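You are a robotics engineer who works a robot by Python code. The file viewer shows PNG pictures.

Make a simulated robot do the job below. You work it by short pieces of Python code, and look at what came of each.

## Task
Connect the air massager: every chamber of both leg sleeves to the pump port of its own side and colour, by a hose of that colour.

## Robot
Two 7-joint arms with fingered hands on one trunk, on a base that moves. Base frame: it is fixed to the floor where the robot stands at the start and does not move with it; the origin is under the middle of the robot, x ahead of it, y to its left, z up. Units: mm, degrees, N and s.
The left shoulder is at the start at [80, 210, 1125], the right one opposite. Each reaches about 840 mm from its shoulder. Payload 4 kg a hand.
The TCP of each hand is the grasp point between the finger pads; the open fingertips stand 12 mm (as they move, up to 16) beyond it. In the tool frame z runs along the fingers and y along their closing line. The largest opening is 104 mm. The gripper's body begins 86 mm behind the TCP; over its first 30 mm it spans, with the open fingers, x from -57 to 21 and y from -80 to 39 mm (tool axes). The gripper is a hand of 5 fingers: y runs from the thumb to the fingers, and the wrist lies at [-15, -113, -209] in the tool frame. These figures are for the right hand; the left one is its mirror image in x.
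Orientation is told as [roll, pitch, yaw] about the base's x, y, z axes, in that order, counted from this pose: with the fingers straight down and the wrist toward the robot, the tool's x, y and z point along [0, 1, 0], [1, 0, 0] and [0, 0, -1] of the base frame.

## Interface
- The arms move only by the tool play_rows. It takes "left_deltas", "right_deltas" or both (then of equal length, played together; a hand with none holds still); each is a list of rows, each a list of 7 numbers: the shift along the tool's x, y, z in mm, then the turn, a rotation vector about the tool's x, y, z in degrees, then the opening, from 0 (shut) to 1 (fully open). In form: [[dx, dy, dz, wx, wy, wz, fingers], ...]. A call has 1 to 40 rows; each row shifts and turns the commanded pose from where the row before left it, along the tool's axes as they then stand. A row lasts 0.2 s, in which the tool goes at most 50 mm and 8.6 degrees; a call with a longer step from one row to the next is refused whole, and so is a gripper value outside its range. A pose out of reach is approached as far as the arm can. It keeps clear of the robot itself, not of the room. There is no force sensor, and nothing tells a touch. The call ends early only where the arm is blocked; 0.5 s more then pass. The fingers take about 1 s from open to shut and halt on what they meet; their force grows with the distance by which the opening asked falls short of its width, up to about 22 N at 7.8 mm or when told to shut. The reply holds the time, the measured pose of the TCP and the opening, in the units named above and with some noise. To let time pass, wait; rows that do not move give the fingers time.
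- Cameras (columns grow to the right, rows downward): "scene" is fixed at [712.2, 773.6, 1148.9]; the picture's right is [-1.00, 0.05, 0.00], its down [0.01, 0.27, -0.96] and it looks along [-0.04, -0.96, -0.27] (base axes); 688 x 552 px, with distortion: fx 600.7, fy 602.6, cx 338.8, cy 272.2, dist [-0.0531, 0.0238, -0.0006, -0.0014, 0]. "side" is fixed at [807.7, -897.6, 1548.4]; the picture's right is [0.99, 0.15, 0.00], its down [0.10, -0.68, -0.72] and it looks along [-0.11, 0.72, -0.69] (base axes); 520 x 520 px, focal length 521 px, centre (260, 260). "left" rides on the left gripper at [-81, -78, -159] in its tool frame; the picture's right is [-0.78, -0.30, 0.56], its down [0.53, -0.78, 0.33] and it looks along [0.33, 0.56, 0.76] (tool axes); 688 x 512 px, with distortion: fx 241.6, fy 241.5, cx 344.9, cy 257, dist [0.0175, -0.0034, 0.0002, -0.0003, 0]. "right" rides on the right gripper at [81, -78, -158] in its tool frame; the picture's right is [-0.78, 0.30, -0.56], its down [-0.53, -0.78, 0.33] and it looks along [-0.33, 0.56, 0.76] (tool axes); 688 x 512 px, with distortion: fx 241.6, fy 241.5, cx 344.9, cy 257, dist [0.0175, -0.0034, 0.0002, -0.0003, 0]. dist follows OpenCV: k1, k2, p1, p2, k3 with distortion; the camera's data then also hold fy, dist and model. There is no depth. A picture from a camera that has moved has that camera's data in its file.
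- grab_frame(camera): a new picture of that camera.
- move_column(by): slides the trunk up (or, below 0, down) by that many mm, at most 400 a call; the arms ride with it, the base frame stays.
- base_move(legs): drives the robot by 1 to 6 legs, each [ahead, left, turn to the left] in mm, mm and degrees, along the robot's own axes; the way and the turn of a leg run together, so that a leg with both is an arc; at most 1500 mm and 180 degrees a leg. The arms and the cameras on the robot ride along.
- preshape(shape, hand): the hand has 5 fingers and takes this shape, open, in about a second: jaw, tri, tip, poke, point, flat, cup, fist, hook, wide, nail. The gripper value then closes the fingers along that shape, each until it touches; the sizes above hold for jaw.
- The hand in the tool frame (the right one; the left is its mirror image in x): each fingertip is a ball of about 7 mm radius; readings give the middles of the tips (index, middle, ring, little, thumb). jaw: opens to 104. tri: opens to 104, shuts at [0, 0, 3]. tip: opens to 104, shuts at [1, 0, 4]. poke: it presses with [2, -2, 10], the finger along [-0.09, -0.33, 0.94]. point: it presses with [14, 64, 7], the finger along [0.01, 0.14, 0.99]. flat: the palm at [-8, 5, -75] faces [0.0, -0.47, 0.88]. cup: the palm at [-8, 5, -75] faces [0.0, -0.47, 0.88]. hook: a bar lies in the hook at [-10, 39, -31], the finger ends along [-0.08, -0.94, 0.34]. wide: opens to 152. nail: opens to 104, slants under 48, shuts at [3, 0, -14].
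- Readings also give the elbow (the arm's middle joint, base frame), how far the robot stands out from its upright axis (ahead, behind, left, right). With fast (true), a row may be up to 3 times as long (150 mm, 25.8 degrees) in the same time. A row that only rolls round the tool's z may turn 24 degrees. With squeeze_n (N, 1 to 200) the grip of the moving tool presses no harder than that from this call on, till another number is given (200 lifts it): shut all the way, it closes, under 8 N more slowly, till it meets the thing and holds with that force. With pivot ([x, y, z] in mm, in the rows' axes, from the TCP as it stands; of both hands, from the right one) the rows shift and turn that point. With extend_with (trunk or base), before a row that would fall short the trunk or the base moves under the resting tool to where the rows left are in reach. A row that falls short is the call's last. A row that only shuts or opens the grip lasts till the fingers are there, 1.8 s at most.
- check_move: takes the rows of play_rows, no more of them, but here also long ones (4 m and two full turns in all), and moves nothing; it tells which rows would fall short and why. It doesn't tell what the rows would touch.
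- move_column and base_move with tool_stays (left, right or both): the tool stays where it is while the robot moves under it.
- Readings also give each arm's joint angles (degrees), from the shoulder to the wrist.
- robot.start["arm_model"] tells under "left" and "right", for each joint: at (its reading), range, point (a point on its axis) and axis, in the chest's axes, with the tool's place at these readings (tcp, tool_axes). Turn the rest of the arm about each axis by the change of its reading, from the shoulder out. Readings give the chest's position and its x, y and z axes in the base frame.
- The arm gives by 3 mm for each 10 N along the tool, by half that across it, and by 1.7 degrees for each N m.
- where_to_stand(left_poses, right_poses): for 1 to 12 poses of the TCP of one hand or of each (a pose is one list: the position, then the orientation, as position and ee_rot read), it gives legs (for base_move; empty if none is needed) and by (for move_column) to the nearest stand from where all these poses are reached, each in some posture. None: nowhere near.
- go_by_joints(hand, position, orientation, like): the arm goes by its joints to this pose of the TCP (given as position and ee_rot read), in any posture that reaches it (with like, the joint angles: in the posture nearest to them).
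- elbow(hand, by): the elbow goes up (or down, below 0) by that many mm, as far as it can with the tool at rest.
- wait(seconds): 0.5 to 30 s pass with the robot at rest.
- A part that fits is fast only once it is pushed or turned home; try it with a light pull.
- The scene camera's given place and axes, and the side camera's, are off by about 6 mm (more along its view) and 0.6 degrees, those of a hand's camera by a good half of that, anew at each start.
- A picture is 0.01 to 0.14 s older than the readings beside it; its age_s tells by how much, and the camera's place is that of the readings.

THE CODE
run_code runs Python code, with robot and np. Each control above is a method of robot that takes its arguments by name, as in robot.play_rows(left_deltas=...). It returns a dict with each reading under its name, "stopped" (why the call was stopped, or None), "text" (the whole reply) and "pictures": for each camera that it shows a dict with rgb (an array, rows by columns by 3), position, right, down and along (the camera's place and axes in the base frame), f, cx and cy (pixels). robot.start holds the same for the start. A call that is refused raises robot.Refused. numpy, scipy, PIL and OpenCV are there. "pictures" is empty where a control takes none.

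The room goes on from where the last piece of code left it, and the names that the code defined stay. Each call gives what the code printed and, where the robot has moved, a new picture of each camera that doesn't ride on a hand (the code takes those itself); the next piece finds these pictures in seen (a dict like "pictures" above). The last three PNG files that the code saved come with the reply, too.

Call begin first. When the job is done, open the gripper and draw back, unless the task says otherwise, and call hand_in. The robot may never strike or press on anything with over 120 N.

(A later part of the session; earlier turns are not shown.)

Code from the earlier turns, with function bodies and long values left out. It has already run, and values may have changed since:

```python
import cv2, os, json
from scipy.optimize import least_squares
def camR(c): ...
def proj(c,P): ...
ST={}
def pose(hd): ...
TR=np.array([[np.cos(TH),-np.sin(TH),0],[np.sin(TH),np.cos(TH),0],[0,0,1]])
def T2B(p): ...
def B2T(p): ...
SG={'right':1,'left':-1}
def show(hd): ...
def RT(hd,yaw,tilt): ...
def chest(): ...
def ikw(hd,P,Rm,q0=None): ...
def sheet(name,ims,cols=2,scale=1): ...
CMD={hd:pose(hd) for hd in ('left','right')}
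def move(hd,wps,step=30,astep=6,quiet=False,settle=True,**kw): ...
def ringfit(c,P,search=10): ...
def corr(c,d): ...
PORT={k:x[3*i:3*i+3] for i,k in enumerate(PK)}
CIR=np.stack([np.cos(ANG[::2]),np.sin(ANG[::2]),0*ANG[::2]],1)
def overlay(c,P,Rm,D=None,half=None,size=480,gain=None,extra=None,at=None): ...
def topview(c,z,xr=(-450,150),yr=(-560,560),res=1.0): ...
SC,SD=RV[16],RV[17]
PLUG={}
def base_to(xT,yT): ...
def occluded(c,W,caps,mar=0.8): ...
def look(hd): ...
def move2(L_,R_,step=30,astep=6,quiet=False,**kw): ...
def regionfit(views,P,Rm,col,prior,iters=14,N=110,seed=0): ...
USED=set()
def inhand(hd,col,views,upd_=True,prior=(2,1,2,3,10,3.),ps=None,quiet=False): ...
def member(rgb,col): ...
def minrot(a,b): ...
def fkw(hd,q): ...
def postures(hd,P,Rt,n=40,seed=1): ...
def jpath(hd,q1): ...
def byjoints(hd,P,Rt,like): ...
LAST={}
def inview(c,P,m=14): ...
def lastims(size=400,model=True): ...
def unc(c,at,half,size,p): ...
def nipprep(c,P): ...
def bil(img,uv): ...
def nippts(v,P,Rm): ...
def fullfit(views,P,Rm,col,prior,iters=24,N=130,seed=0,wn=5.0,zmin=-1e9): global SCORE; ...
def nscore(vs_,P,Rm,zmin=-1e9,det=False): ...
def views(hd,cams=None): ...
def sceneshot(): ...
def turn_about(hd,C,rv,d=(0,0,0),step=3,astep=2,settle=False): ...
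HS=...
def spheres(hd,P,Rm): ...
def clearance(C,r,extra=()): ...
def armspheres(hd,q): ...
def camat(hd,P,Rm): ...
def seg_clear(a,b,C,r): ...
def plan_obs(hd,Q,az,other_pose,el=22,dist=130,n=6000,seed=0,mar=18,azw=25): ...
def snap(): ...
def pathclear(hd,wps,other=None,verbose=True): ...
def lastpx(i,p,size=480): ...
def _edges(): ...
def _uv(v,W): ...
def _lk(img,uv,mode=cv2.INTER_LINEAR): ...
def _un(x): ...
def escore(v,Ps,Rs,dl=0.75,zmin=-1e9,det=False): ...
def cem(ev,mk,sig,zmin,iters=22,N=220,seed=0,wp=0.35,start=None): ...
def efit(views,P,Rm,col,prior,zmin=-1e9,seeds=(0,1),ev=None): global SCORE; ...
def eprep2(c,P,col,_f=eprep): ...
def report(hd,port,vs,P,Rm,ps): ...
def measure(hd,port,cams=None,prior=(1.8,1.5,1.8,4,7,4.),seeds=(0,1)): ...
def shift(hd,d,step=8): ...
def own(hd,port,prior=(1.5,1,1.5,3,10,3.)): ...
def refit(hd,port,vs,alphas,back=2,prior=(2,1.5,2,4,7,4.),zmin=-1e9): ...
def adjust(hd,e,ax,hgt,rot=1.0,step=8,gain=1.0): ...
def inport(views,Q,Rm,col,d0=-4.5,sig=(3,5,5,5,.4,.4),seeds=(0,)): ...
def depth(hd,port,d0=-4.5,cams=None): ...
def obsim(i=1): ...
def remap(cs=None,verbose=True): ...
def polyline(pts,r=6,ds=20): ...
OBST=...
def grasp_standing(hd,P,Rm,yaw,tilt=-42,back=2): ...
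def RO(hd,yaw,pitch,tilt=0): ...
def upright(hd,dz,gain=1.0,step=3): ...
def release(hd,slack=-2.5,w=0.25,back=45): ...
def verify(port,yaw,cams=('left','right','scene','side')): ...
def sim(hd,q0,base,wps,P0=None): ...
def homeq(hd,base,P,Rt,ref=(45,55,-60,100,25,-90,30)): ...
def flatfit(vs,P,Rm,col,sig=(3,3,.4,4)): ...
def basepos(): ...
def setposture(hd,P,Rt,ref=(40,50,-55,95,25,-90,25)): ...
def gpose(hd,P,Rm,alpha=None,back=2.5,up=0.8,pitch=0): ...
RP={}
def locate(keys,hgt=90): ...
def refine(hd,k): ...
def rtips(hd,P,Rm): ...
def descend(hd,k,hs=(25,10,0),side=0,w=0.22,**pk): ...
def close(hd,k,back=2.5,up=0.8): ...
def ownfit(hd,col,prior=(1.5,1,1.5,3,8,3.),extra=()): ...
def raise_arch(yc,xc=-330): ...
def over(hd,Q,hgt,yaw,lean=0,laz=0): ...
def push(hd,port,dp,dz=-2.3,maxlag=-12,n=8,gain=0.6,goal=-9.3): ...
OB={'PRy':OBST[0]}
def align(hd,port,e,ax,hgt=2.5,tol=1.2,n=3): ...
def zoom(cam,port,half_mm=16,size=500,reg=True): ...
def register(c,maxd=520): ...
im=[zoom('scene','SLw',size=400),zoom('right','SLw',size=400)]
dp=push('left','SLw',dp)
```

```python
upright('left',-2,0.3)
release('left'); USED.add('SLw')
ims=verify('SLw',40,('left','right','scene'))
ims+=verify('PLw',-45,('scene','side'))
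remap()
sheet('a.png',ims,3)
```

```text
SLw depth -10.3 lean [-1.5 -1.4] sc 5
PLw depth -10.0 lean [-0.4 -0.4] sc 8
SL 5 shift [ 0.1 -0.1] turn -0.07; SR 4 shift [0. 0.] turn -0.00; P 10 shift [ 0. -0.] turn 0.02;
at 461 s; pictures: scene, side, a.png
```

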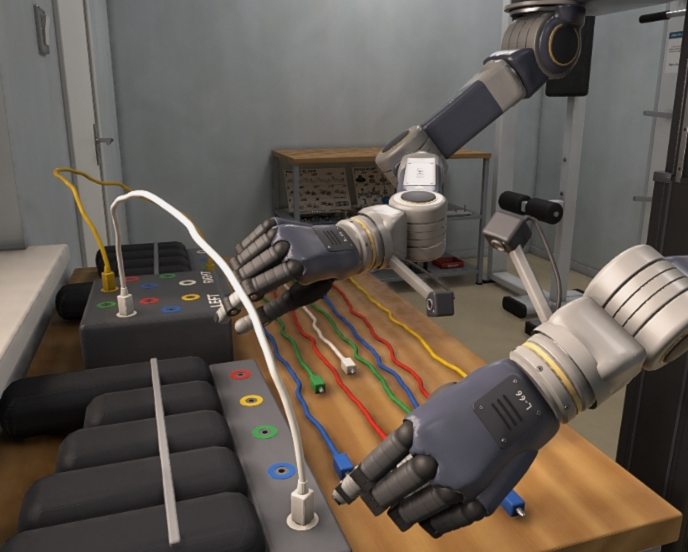

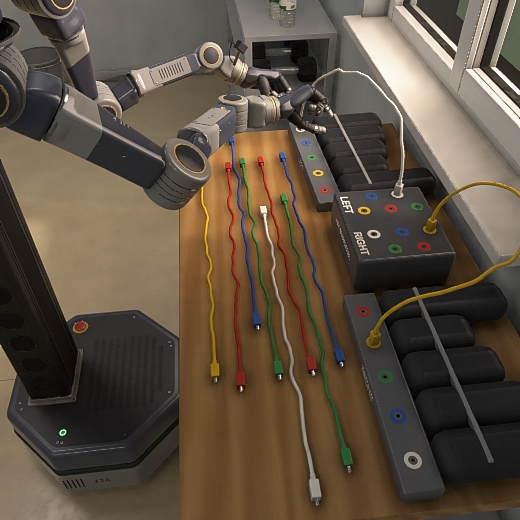

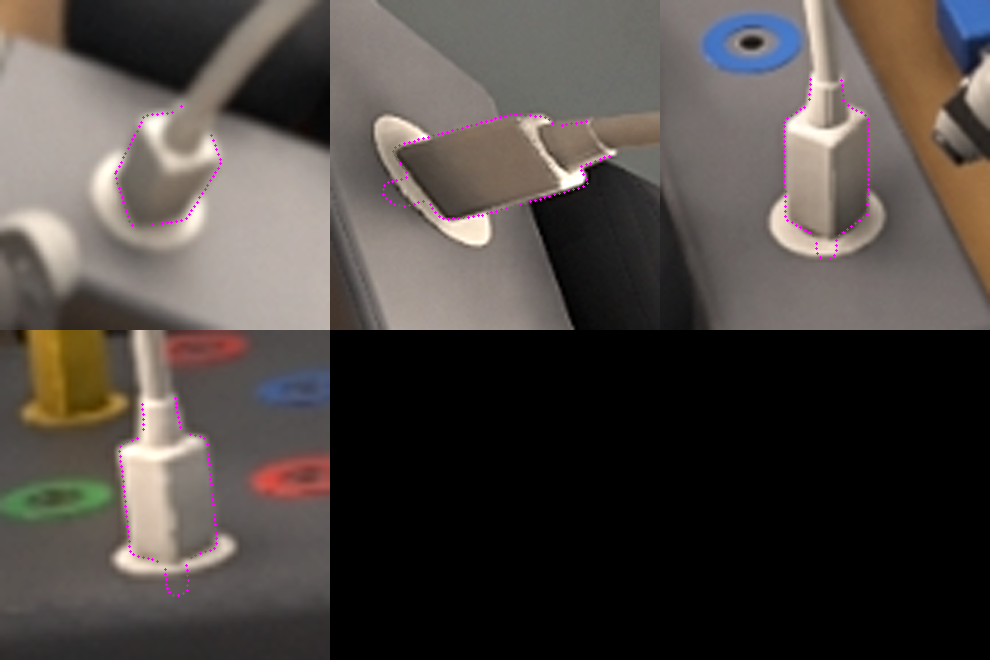

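```python
def baseT():
    xyh=ST['robot x, y, heading']; return B2T((xyh[0],xyh[1],0))
def npose(hd,ahead=440,side=240,z=1030,tilt=10):
    b=baseT(); s=1 if hd=='left' else -1
    return T2B((b[0]+ahead,b[1]+s*side,z)),RT(hd,0,tilt)
print(SG)
wr=[(T2B((-190,130,1020)),RT('right',-40,-20)),npose('right')]
pathclear('right',wr)
move('right',wr,step=35,astep=7)
wl=[(CMD['left'][0]+TR@np.array([-80,0,90]),None),npose('left')]
pathclear('left',wl)
move('left',wl,step=35,astep=7)
c1,c2=look('side'),look('scene')
sheet('a.png',[topview(c1,804,xr=(-450,-50)),topview(c2,804,xr=(-450,-50))],1)
```

```text
{'right': 1, 'left': -1}
 clearance (46, 3, array([-90., 291., 949.])) joint margin 1 q2min 35 q end [  39.   35.  -42.  125.   13. -114.   11.]
right T [-297.21  -87.03 1029.6 ] rpy [-9.9 -0.2 14.5] w 26.3 q [  39.   35.  -42.  125.   12. -114.   11.] elb [-539. -164.  984.]
  err [0.1  1.61 0.4 ] [-0.15  0.17  0.2 ]
 clearance (24, 0, array([-158.,  501.,  900.])) joint margin 3 q2min 13 q end [  44.   40.  -50.  124.   18. -112.   18.]
left T [-297.18  395.04 1031.4 ] rpy [10.  -0.1 14.7] w 23.3 q [  46.   40.  -51.  125.   19. -112.   18.] elb [-541.  508. 1001.]
  err [ 0.6 -0.4 -1.4] [-0.03  0.1  -0.  ]
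at 470 s; pictures: scene, side, a.png
```

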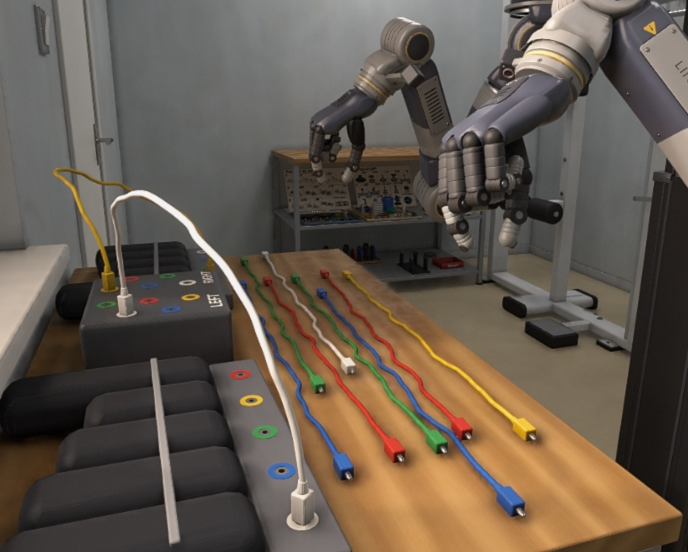

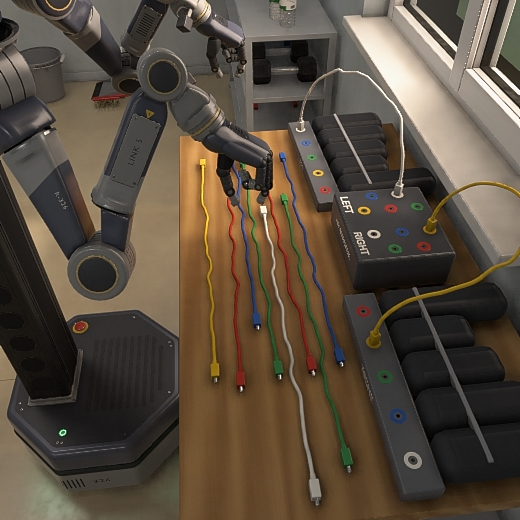

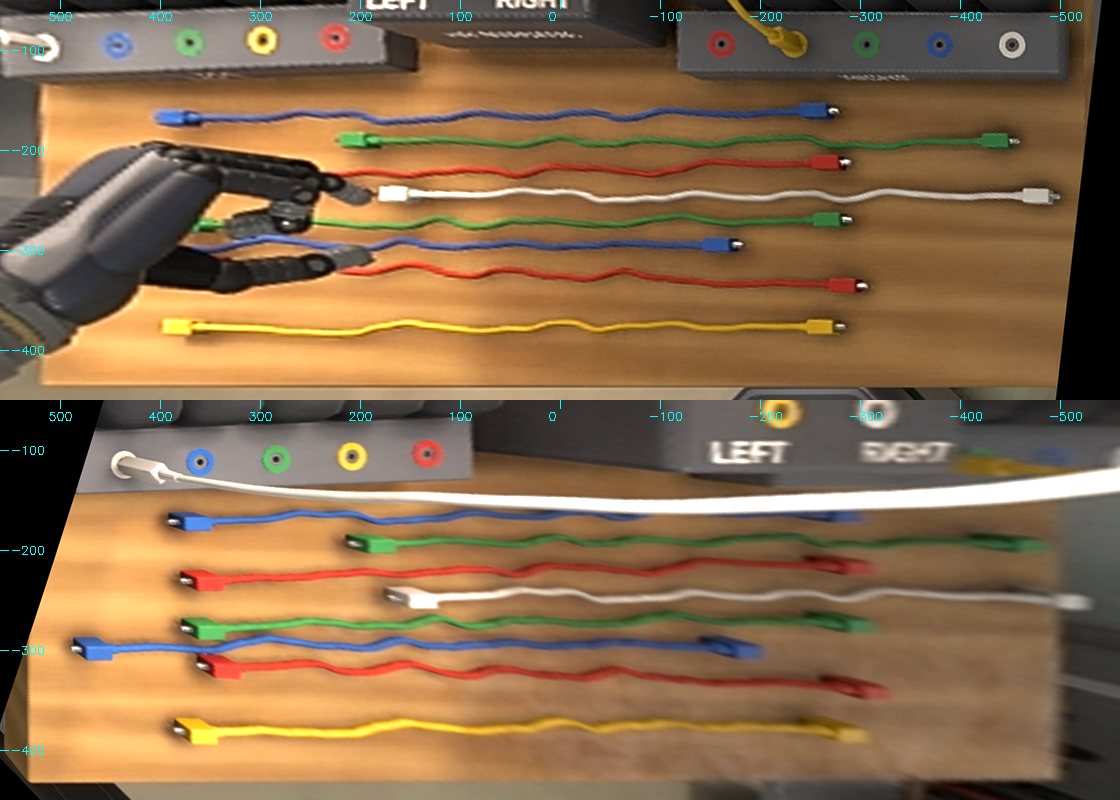

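```python
def npose(hd,ahead=500,side=240,z=1000,tilt=10):
    b=baseT(); s=1 if hd=='left' else -1
    return T2B((b[0]+ahead,b[1]+s*side,z)),RT(hd,0,tilt)
base_to(-800,-117)
move2(npose('left'),npose('right'),step=35,quiet=True)
KEYS={'left':'g1L','right':'g1R'}
for hd,k in KEYS.items():
    P,Rt=gpose(hd,*PLUG[k],alpha=25); P2,R2=gpose(hd,*PLUG[k])
    pathclear(hd,[(P+[0,0,90],Rt),(P2+[0,0,25],R2),(P2,R2)])
ims=locate(KEYS)
sheet('a.png',ims,2)
```

```text
base [-796.05 -126.85    0.  ] 15.3 chest z 1237.1
 clearance (-9, 0, array([-191.,  196.,  810.])) joint margin 19 q2min 40 q end [ 28.  40. -71.  60. -23. -68.  28.]
 clearance (-9, 0, array([-191., -432.,  810.])) joint margin 18 q2min 35 q end [ 26.  35. -60.  60. -30. -68.  24.]
g1L [-190.4  196.6  807. ] moved [ 0.5 -5.1 -0. ] dir 90.2 sc 5
g1R [-189.7 -438.1  807. ] moved [ 1.7 -0.6 -0. ] dir -89.1 sc 4
at 477 s; pictures: scene, side, a.png
```

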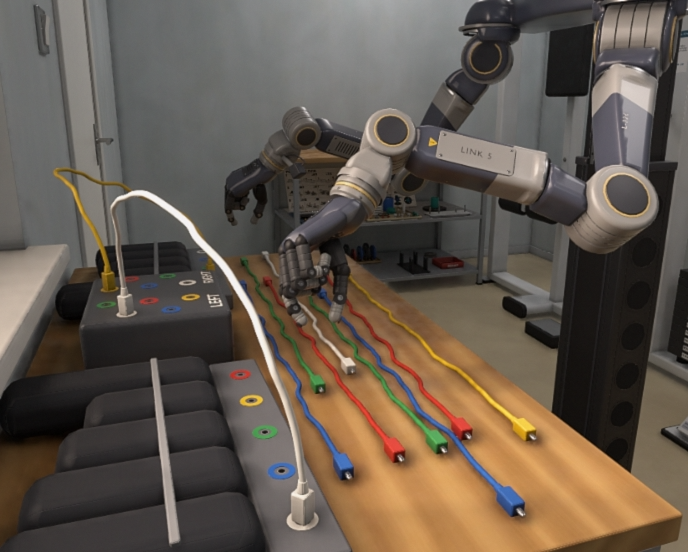

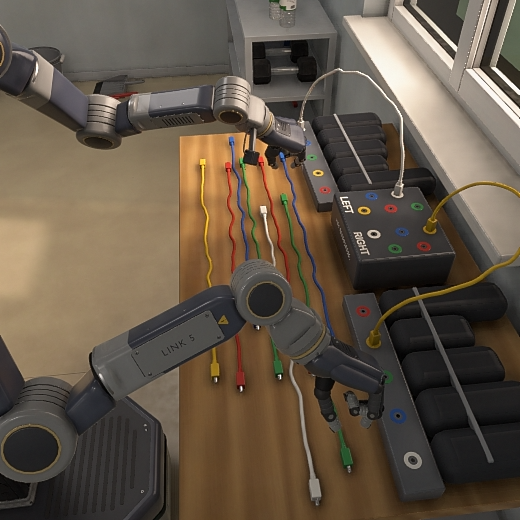

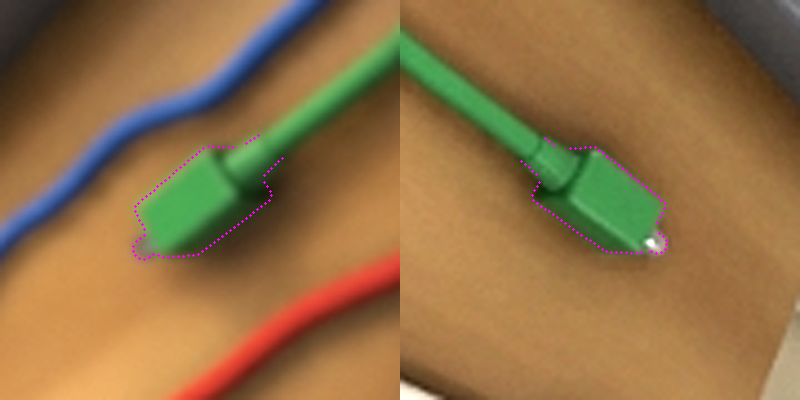

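```python
def near(hd,half=60,res=0.25,z=803.2):
    c=look(hd); p=B2T(RP[hd][0])
    xs=p[0]+np.arange(half,-half,-res); ys=p[1]+np.arange(half,-half,-res); Y,X=np.meshgrid(ys,xs)
    uv=proj(c,T2B(np.stack([X.ravel(),Y.ravel(),np.full(X.size,z)],1))).astype(np.float32)
    im=cv2.remap(c['rgb'],uv[:,0].reshape(X.shape),uv[:,1].reshape(X.shape),cv2.INTER_CUBIC)
    for d in range(-50,51,10):
        u=int((half-d)/res); cv2.line(im,(int(half/res)-6,u),(int(half/res)+6,u),(0,255,255),1); cv2.putText(im,str(d),(int(half/res)+8,u+4),0,0.35,(0,255,255),1)
    return im
sheet('a.png',[near('left'),near('right')],2)
```

```text
at 477 s; pictures: a.png
```

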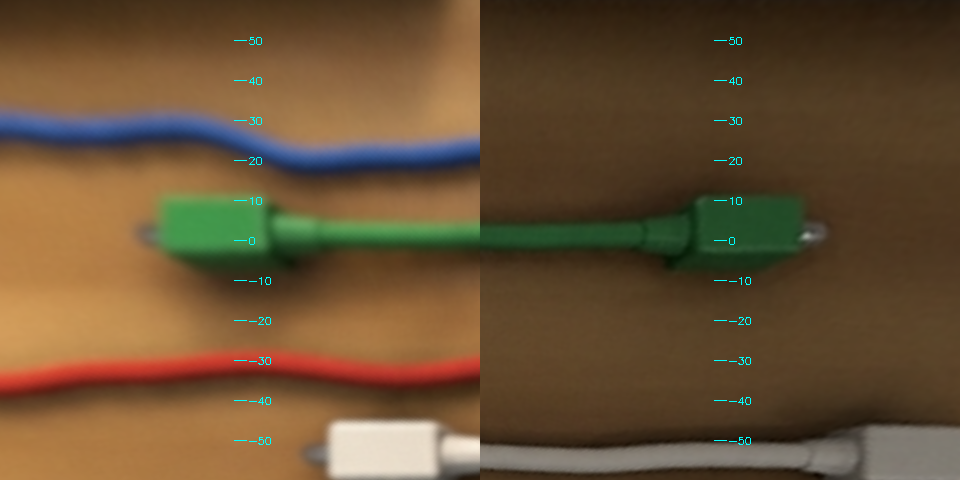

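```python
ims=[descend('left','g1L',side=-1.5),descend('right','g1R')]
sheet('a.png',ims,2)
```

```text
g1L tips (along,side,up) [[-1.4, 17.2, 2.1], [-1.9, -20.6, 2.1]] sc 0 q [ 28.  40. -71.  61. -23. -70.  28.]
g1R tips (along,side,up) [[-3.8, 16.6, 1.4], [-5.8, -20.7, 2.7]] sc 1 q [ 26.  34. -60.  62. -31. -68.  24.]
at 484 s; pictures: scene, side, a.png
```

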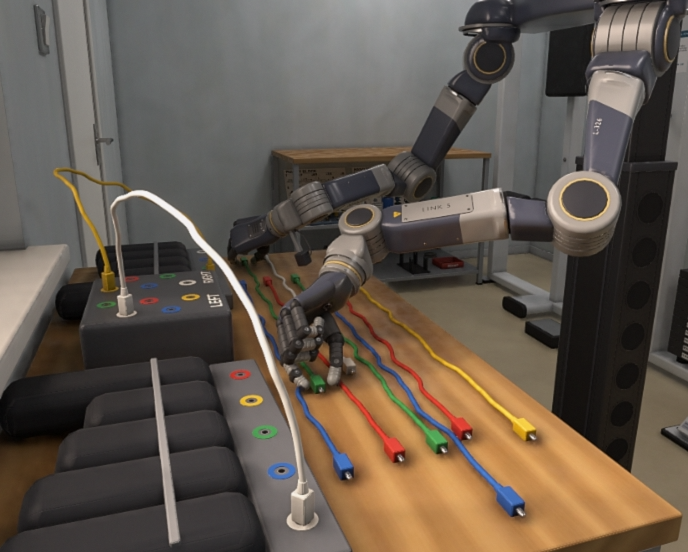

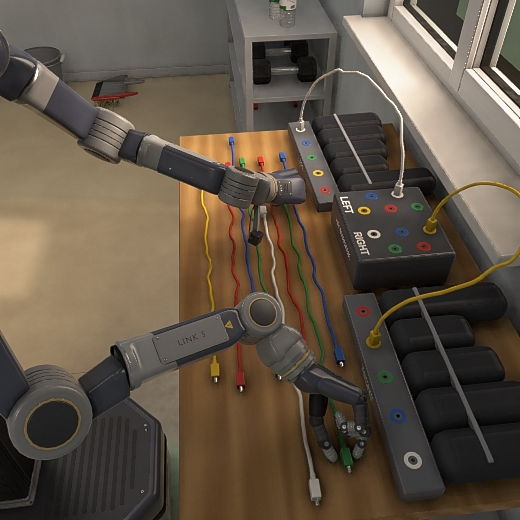

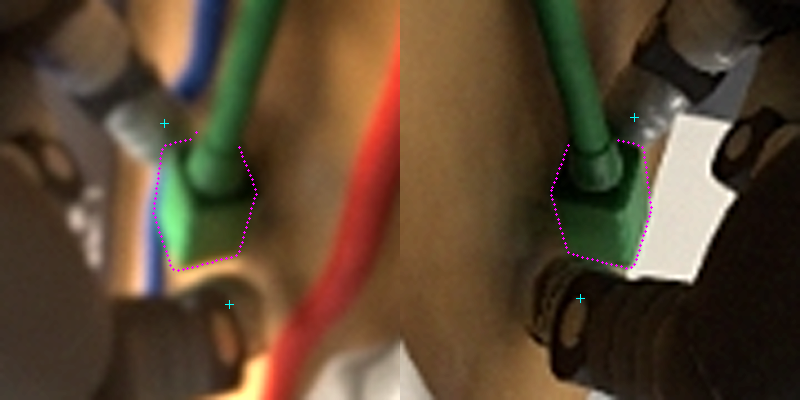

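```python
close('left','g1L'); close('right','g1R')
ims=ownfit('left','g',extra=('scene',))+ownfit('right','g',extra=('side',))
sheet('a.png',ims,4)
```

```text
g1L w 8.3 [0.0, 11.1, 4.2] [1.6, -11.2, 1.4]
g1R w 7.6 [0.3, 12.2, 4.5] [-0.3, -12.1, 2.7]
left inh [0.8 0.4 6.2] al 52 side 1 lean [ -1. -87.] sc 2 w 8.2
right inh [ 0.7 -0.3  3.9] al 52 side 0 lean [-1. 88.] sc 8 w 7.6
at 491 s; pictures: scene, side, a.png
```

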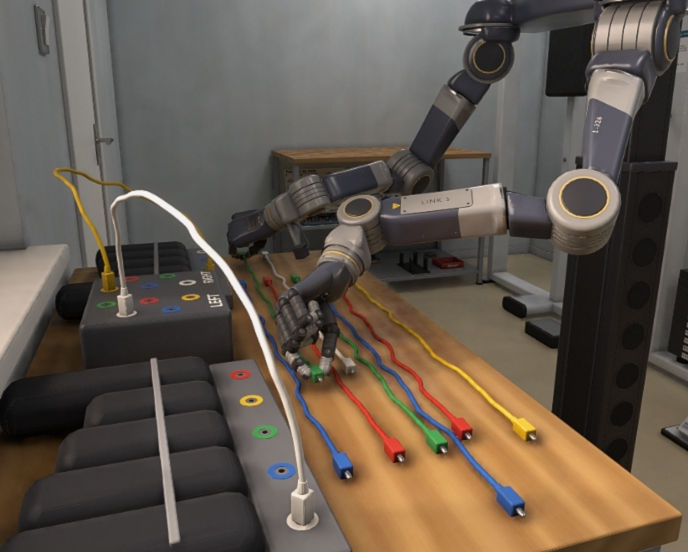

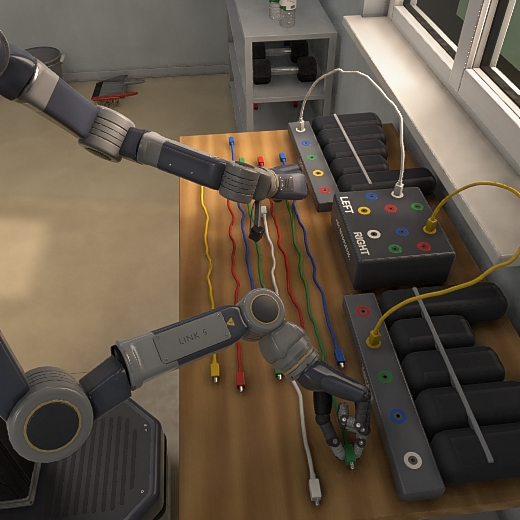

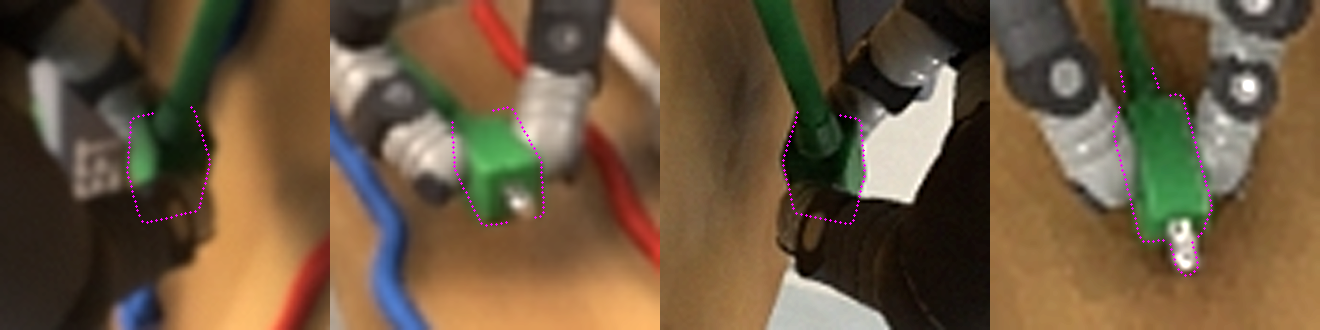

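```python
raise_arch(-120,-290)
ims=ownfit('left','g')+ownfit('right','g')
from scipy.interpolate import BSpline
def bsp(C,n=60):
    k=3; t=np.r_[[0]*k,np.linspace(0,1,len(C)-k+1),[1]*k]; return BSpline(t,C,k)(np.linspace(0,1,n))
def segdist(p,poly):
    a=poly[:-1]; d=poly[1:]-a; t=np.clip(((p[:,None]-a)*d).sum(2)/((d*d).sum(1)+1e-9),0,1)
    return np.linalg.norm(p[:,None]-a-t[...,None]*d,axis=2).min(1)
def tracefit(pa,pb,obs,lean=0,L=600):
    A=PORT[pa]+[0,0,26]; B=PORT[pb]+[0,0,26]; s=np.linspace(0,1,9)
    w=np.sqrt(max(1,(L/2)**2-(np.linalg.norm(A-B)/2)**2))*0.9
    C0=A+(0.5-0.5*np.cos(np.pi*s))[:,None]*(B-A)+np.sin(np.pi*s)[:,None]*w*(TR@np.array([np.sin(np.radians(lean)),0,np.cos(np.radians(lean))]))
    def mk(u): return np.vstack([A,A+[0,0,45],u.reshape(5,3),B+[0,0,45],B])
    def res(u):
        X=bsp(mk(u)); ds=np.linalg.norm(np.diff(X,axis=0),axis=1); r=[[(ds.sum()-L)/8],np.diff(mk(u),2,axis=0).ravel()/60]
        for c,pl in obs: r.append(segdist(np.array(pl,float),proj(c,X))/1.5)
        return np.concatenate(r)
    o=least_squares(res,C0[2:7].ravel(),loss='soft_l1'); X=B2T(bsp(mk(o.x),30))
    print('cost %.1f'%o.cost,X[::4].round().tolist()); return X
X=tracefit('PLw','SLw',[(SC,[(122,280),(118,250),(114,205),(122,195),(140,191),(165,205),(200,235),(235,280),(265,335),(285,390),(297,440),(302,480)]),(SD,[(400,175),(402,150),(400,112),(385,90),(365,76),(340,68),(320,76),(308,95),(303,112)])])
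OB['PLw']=polyline(np.vstack([B2T(PORT['PLw']),X,B2T(PORT['SLw'])]),r=8); OBST[:]=list(OB.values())
sheet('a.png',ims,2)
```

```text
left T [-289.4    86.57 1037.7 ] rpy [-39.6   0.1  34.6] w 8.1 q [ 43.  26. -29. 114.  37. -87.  37.] elb [-640.  177.  960.]
  err [-0.18 -1.67  2.3 ] [-0.27 -0.31  0.1 ]
right T [-288.09 -323.38 1039.1 ] rpy [40.   0.  -5.2] w 7.6 q [ 36.  24. -20. 116.  34. -89.  35.] elb [-633. -399.  956.]
  err [-1.44 -2.05  0.9 ] [ 0.   0.  -0.1]
left inh [-0.1  1.5  5.6] al 48 side 1 lean [ 0. -3.] sc -1 w 8.1
right inh [-0.7 -1.1  4.4] al 48 side -1 lean [2. 2.] sc 1 w 7.6
cost 5.9 [[33.0, 82.0, 912.0], [35.0, 126.0, 1004.0], [20.0, 193.0, 1053.0], [-8.0, 261.0, 1064.0], [-37.0, 332.0, 1053.0], [-66.0, 391.0, 1022.0], [-93.0, 432.0, 965.0], [-106.0, 467.0, 884.0]]
at 498 s; pictures: scene, side, a.png
```

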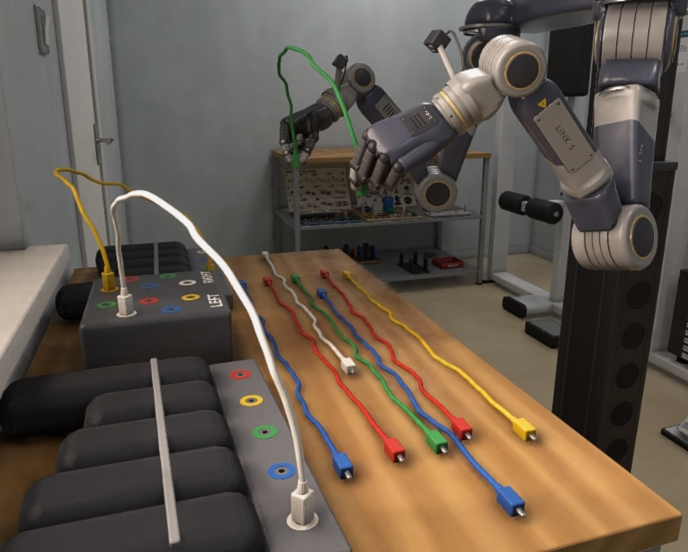

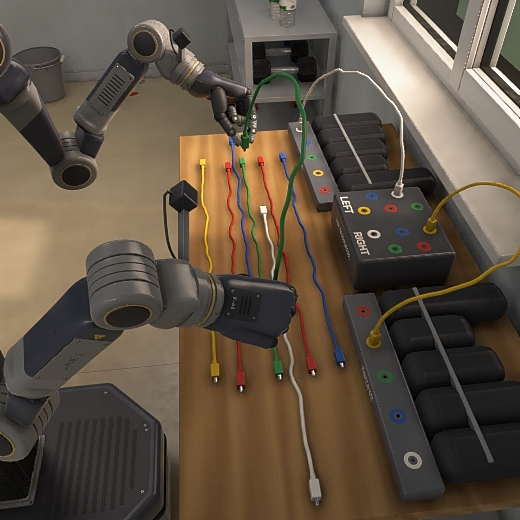

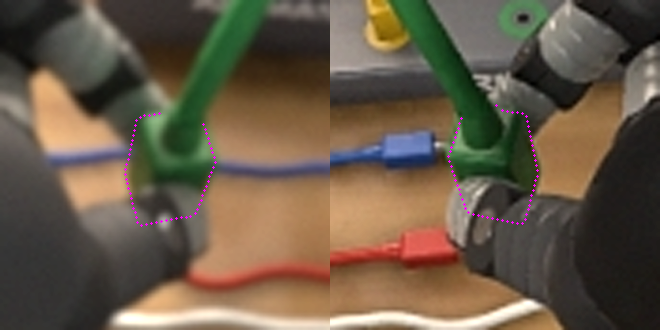

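```python
print(HS.round())
def yawscan(hd,port,base,yaws):
    off=T2B((base[0],base[1],0))-T2B(baseT()); ex=[(T2B(o[0]),o[1]) for o in OBST]
    for yw in yaws:
        P,Rt=over(hd,PORT[port],-10,yw); C,r=spheres(hd,P,Rt)
        d=np.array([(np.linalg.norm(C[:,None]-C2[None],axis=2)-r[:,None]-r2[None]).min(1) for C2,r2 in ex])
        i,j=np.unravel_index(d.argmin(),d.shape); db=clearance(C[2:],r[2:])
        q,e,m,el=ikw(hd,P-off,Rt,ST[hd+'_joint angles'])
        print(' ',port,yw,'hose %.0f (%s,%d) box %.0f (%d)'%(d.min(),list(OB)[i],j,db.min(),db.argmin()+2),'ik err %.1f margin %.0f'%(e,m),q.round())
yawscan('right','PLg',(-737,170),(-20,-30,-40,-50,-60,-70))
yawscan('left','SLg',(-737,170),(0,10,20,30,40,50))
```

```text
[[   0.   18.    0.   13.]
 [   0.  -18.    0.   13.]
 [   0.  -35.  -35.   14.]
 [   3.   32.  -35.   16.]
 [ -20.   25.  -42.   22.]
 [ -42.   15.  -55.   22.]
 [   0.  -48.  -75.   20.]
 [   0.   22.  -80.   22.]
 [ -38.   15.  -85.   24.]
 [ -15.  -15. -105.   42.]
 [ -15.  -55. -135.   42.]
 [ -15.  -78. -162.   45.]
 [ -15. -113. -209.   55.]
 [  83.  -82. -165.   24.]
 [  45.  -88. -172.   15.]]
  PLg -20 hose -21 (PRy,5) box 7 (5) ik err 0.0 margin 14 [  7.  63. -18.  16.  53. -32.  10.]
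  PLg -30 hose -10 (PRy,4) box 7 (5) ik err 0.0 margin 26 [  7.  57. -22.  28.  30. -30.  41.]
  PLg -40 hose -6 (PRy,4) box 7 (5) ik err 0.0 margin 31 [  4.  54. -20.  33.   6. -32.  68.]
  PLg -50 hose 0 (PRy,4) box 7 (5) ik err 0.0 margin 32 [ -1.  53. -15.  34. -14. -37.  89.]
  PLg -60 hose 9 (PRy,4) box 7 (5) ik err 0.0 margin 29 [ -6.  55. -11.  31. -30. -43. 106.]
  PLg -70 hose 4 (PLw,2) box 7 (5) ik err 0.0 margin 21 [-11.  59. -10.  23. -40. -49. 122.]
  SLg 0 hose -7 (PLw,9) box -22 (4) ik err 0.0 margin 52 [ 28.  38. -33.  54.  64. -53.  -4.]
  SLg 10 hose 3 (PLw,9) box -16 (3) ik err 0.0 margin 61 [ 30.  32. -34.  63.  53. -48.  11.]
  SLg 20 hose 16 (PLw,9) box -13 (3) ik err 0.0 margin 68 [ 29.  27. -35.  70.  38. -43.  28.]
  SLg 30 hose 27 (PLw,8) box -6 (3) ik err 0.0 margin 72 [ 27.  23. -35.  75.  20. -41.  48.]
  SLg 40 hose 40 (PLw,8) box 0 (3) ik err 0.0 margin 70 [ 22.  21. -33.  77.   2. -42.  69.]
  SLg 50 hose 49 (PLw,7) box 7 (3) ik err 0.0 margin 68 [ 15.  20. -31.  78. -15. -47.  88.]
at 498 s; pictures: none, as the robot has not moved
```

```python
base_to(-737,170)
remap()
move2((T2B((-170,370,980)),RT('left',35,-42)),(T2B((-70,-10,1020)),RT('right',-45,-42)),step=20,astep=4,quiet=True)
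ims=ownfit('left','g')+ownfit('right','g')
L_=over('left',PORT['SLg'],55,45); R_=over('right',PORT['PLg'],30,-58)
pathclear('left',[L_]); pathclear('right',[R_])
move2(L_,R_,step=15,astep=4)
LAST['cams']=('right','scene','side','left')
e,ax=measure('right','PLg')
print([(c['hand'],c.get('reg')) for c in LAST['views']])
sheet('a.png',lastims(330)+lastims(330,False),len(LAST['views']))
```

```text
base [-736.84  181.21    0.  ] 15.2 chest z 1236.8
SL 5 shift [ 0.1 -0. ] turn -0.09; SR 4 shift [0. 0.] turn 0.00; P 10 shift [-0. -0.] turn 0.02; 
left inh [-2.7  2.   6.3] al 47 side 1 lean [-1. -1.] sc -0 w 8.1
right inh [-1.9 -1.4  4.4] al 45 side -1 lean [3. 1.] sc 3 w 7.8
 clearance (26, 7, array([-108.,  332.,  912.])) joint margin 46 q2min 21 q end [ 19.  24. -34.  86.  -4. -56.  79.]
 clearance (17, 4, array([ 60.,  34., 943.])) joint margin 39 q2min 39 q end [  0.  54. -21.  41. -18. -46. 101.]
left T [-108.4   330.42  909.5 ] rpy [-42.5   0.7  59.5] w 8.0 q [ 19.  23. -33.  87.  -5. -55.  79.] elb [-568.  441.  955.]
  err [0.24 1.98 2.07] [-0.22  0.03  0.2 ]
right T [ 60.44  34.91 944.2 ] rpy [ 44.8  -1.6 -43. ] w 8.2 q [  0.  54. -22.  42. -18. -46. 101.] elb [-428.  -29. 1045.]
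  err [-0.1  -0.97 -0.94] [ 0.18  0.36 -0.33]
PLg tip [ 0.4  1.3 32.5] lean [2.7 2.5] | inh [-1.2 -1.2  3.6] al 42 sc 13 sp 1.3 w 8.2 lag [-0.3 -0.9 -0.9]
[('right', (['PLb', 'PLy'], 0.0)), ('scene', None), ('side', None)]
at 508 s; pictures: scene, side, a.png
```

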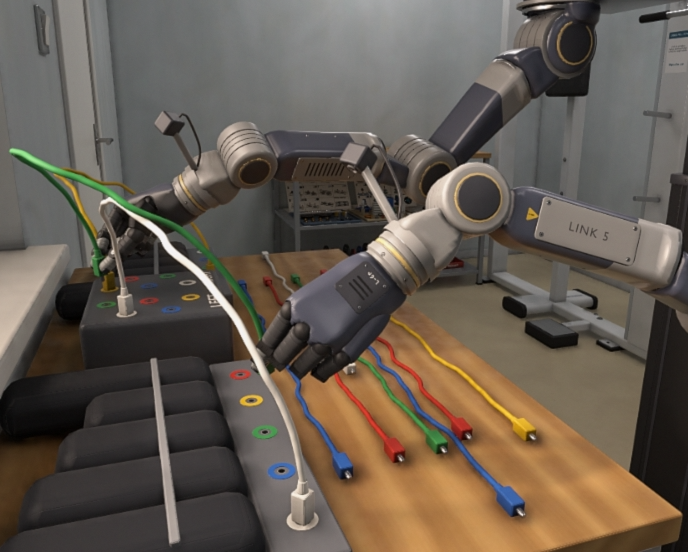

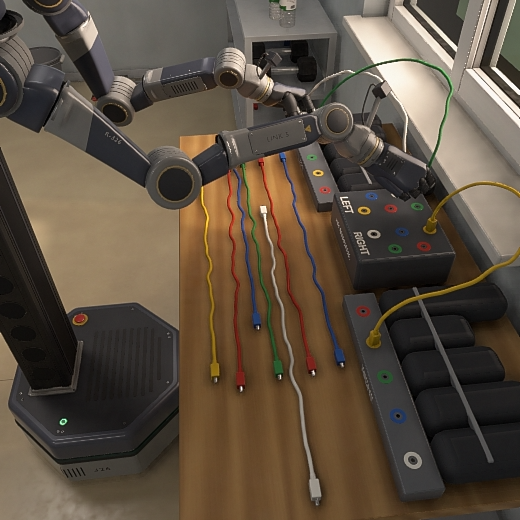

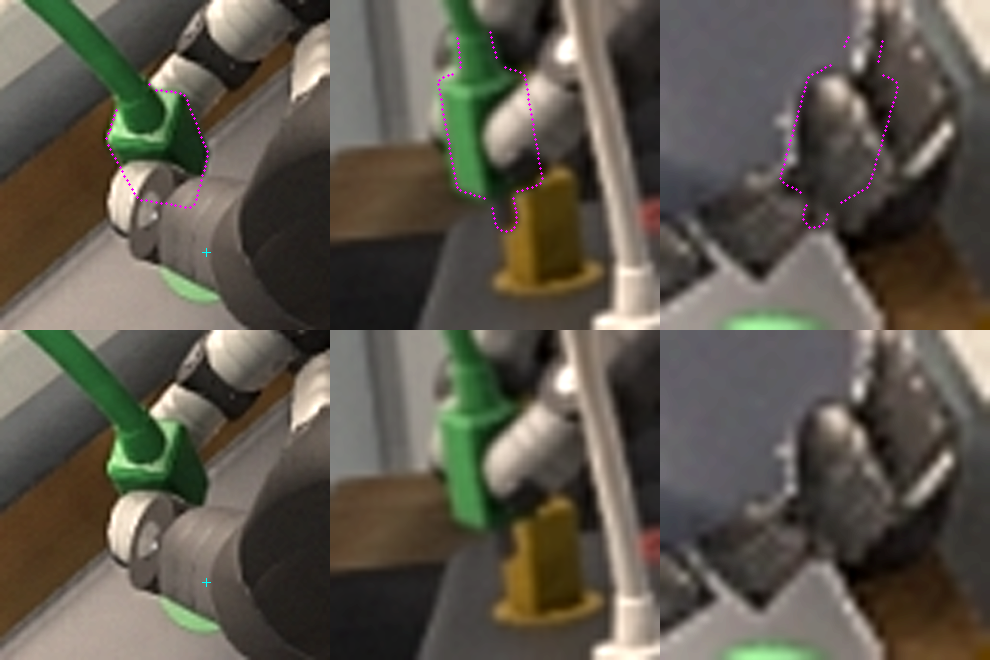

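```python
LAST['cams']=('right','scene')
adjust('right',e,ax,10,step=10); e,ax=measure('right','PLg')
e,ax=align('right','PLg',e,ax)
print([(c['hand'],c.get('reg')) for c in LAST['views']])
sheet('a.png',lastims(400)+[zoom('scene','PLg',size=400)],3)
```

```text
PLg tip [ 0.8 -2.  11.8] lean [-0.   2.1] | inh [-0.2 -0.4  3.3] al 40 sc 11 sp 0.0 w 8.2 lag [-0.3 -1.4 -1.5]
PLg tip [ 1.1 -0.9  2.3] lean [ 0.6 -0.3] | inh [-1.2 -0.6  4.9] al 41 sc 12 sp 0.0 w 8.2 lag [-0.8  0.6 -2.5]
PLg tip [-1.1 -0.5  3.4] lean [-0.5  1.1] | inh [0.9 0.4 4.5] al 41 sc 12 sp 0.1 w 8.2 lag [ 1.2 -0.4 -2.1]
PLg tip [0.2 0.9 1.7] lean [ 0.6 -0.9] | inh [-0.  -0.2  4.2] al 41 sc 11 sp 0.0 w 8.2 lag [ 0.1  0.  -2. ]
[('right', (['PLb', 'SRr'], 0.0)), ('scene', None)]
at 513 s; pictures: scene, side, a.png
```

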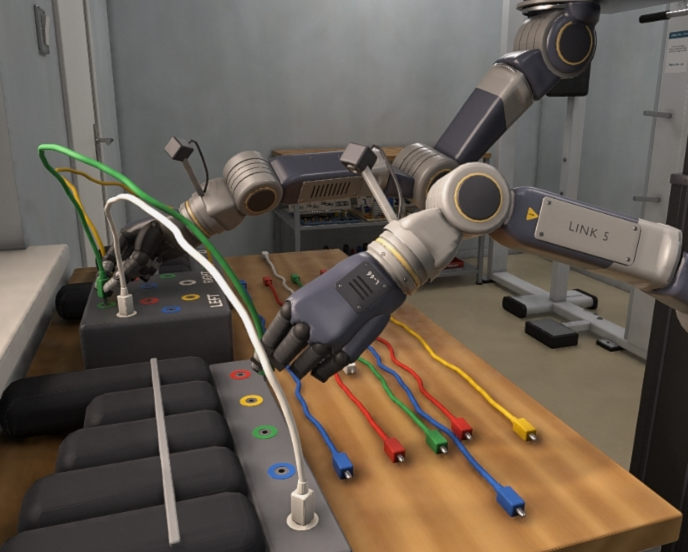

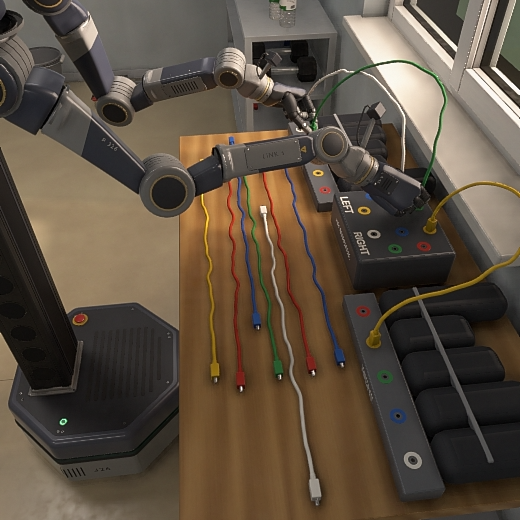

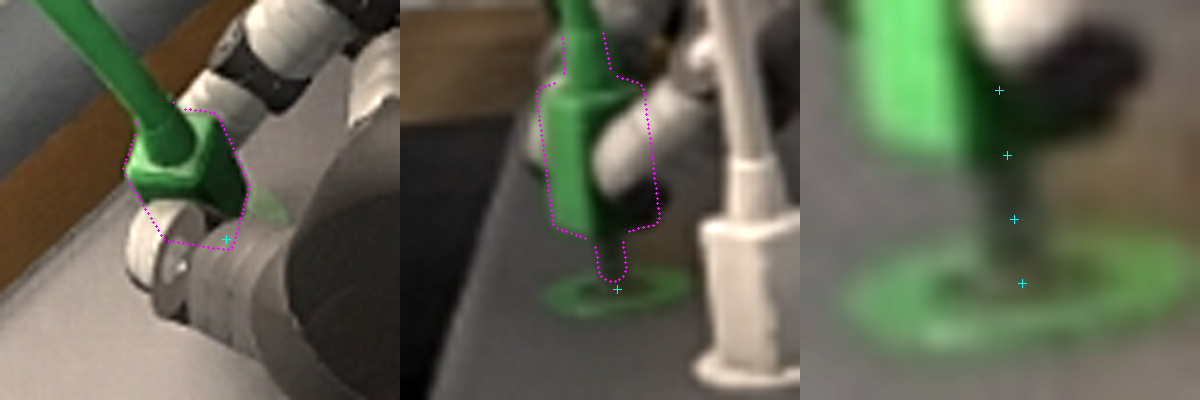

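```python
shift('right',TR@np.array([-0.4,-0.4,-6]),step=3)
dp=depth('right','PLg',d0=-3)
ims=lastims(400)+[zoom('scene','PLg',size=400)]
if dp<-1.8:
    dp=push('right','PLg',dp,n=2)
    ims+=lastims(400)+[zoom('scene','PLg',size=400)]
sheet('a.png',ims,3)
```

```text
PLg depth -2.1 lean [ 1.2 -3.4] sc 11 cmd z 904.6 lag [-0.7 -0.7 -4.2] inh [-1.7  1.5  2.3] w 8.1
PLg depth -2.0 lean [ 1.4 -2.3] sc 11 cmd z 902.3 lag [-1.5  0.  -6.1] inh [-1.6  0.8  3.3] w 7.6
PLg depth -2.1 lean [-0.3 -0.9] sc 10 cmd z 900.0 lag [-2.2  0.  -7. ] inh [-0.5  0.1  2.4] w 7.6
at 517 s; pictures: scene, side, a.png
```

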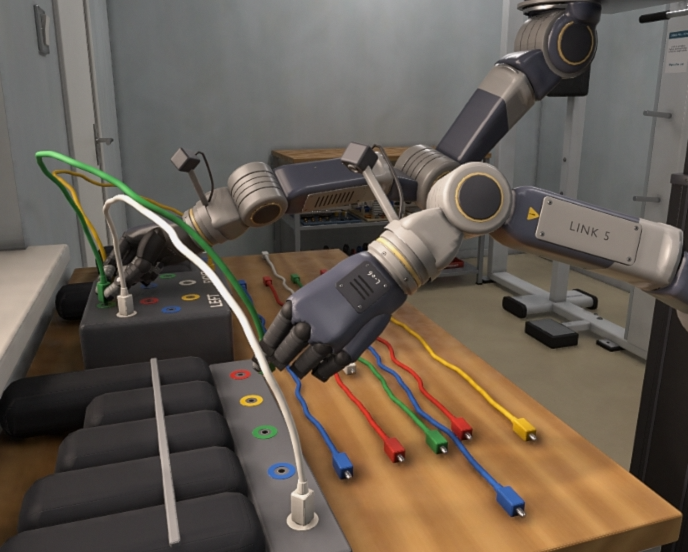

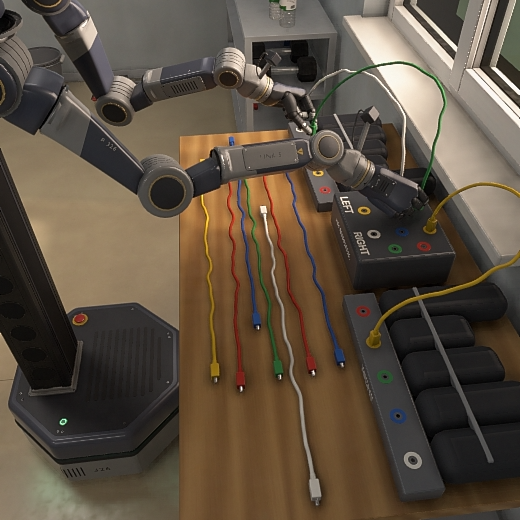

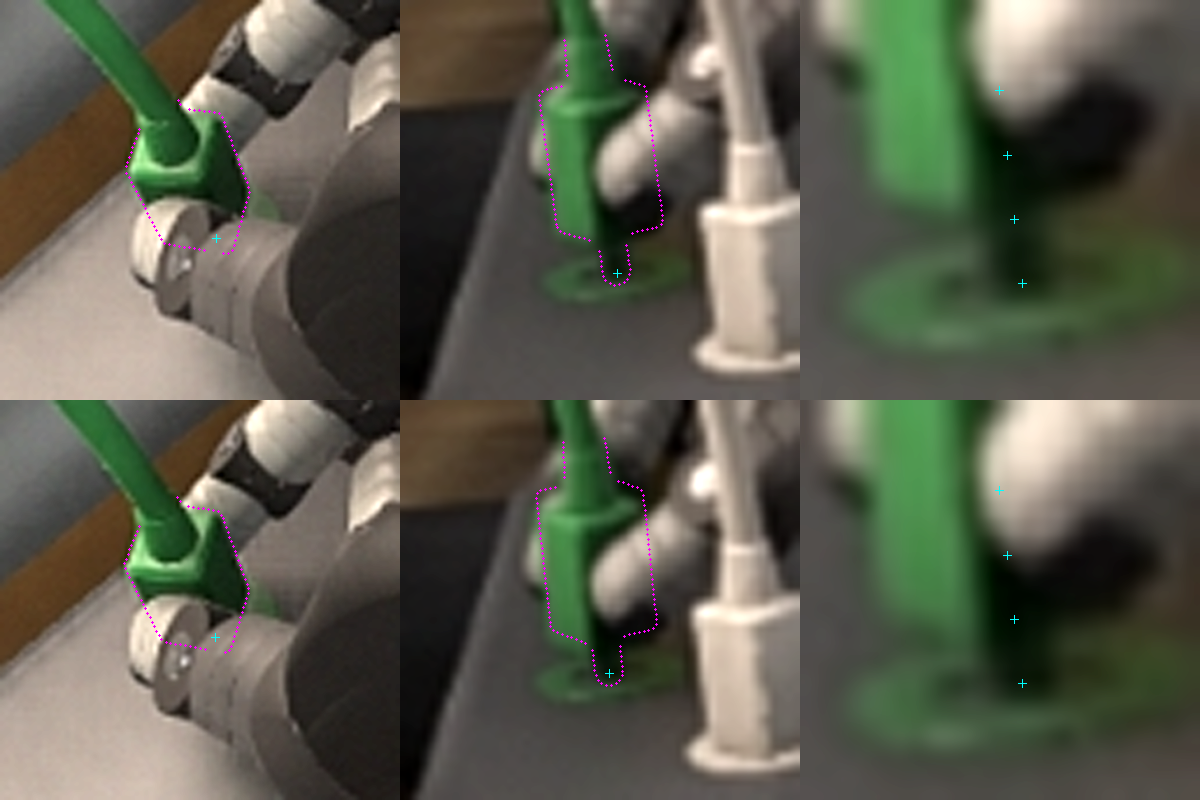

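```python
P,Rm=pose('right'); C,r=spheres('right',P,Rm)
print(np.c_[B2T(C),r,clearance(C,r),clearance(C,r,[(T2B(o[0]),o[1]) for o in OBST])].round()[:10])
show('right')
cs=look('side'); cc=look('scene')
sheet('a.png',[overlay(cs,None,None,at=PORT['PLg']+TR@np.array([-20,-20,20]),half=40,size=560),overlay(cc,None,None,at=PORT['PLg']+TR@np.array([-30,-20,20]),half=60,size=560)],2)
```

```text
[[ 68.  20. 908.  13.   9.   9.]
 [ 49.  50. 906.  13.   7.   7.]
 [ 17.  51. 928.  14.  28.  14.]
 [ 54.  -4. 934.  16.  32.   9.]
 [ 33. -10. 920.  22.  12.   9.]
 [  8. -14. 912.  22.   4.   4.]
 [-16.  48. 953.  20.  47.  36.]
 [ 17. -14. 960.  22.  52.  28.]
 [-10. -24. 934.  24.  24.  24.]
 [-27.   3. 963.  42.  35.  35.]]
right T [ 58.76  34.83 907.  ] rpy [ 49.4  -2.7 -43.5] w 7.6 q [  0.  49. -22.  39. -27. -37. 112.] elb [-439.  -27. 1027.]
at 517 s; pictures: a.png
```

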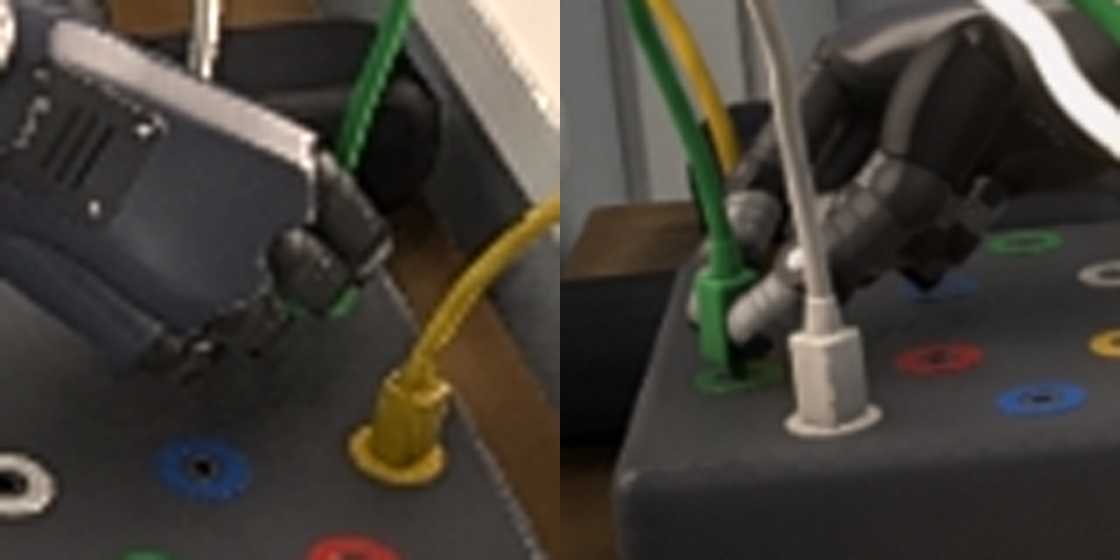

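```python
shift('right',TR@np.array([1.0,0,0]),step=3)
dp=push('right','PLg',dp,n=2,dz=-1.8)
cc=look('scene')
sheet('a.png',lastims(400)+[zoom('scene','PLg',size=400),overlay(cc,None,None,at=PORT['PLg']+TR@np.array([-30,-20,20]),half=45,size=400)],4)
```

```text
PLg depth -3.3 lean [2.7 0.5] sc 10 cmd z 898.2 lag [-1.3  1.1 -7.9] inh [ 0.2 -0.6  4.5] w 7.7
PLg depth -4.7 lean [-1.   1.9] sc 10 cmd z 896.4 lag [ 0.4  0.3 -7.6] inh [1.8 0.1 2.6] w 7.7
at 519 s; pictures: scene, side, a.png
```

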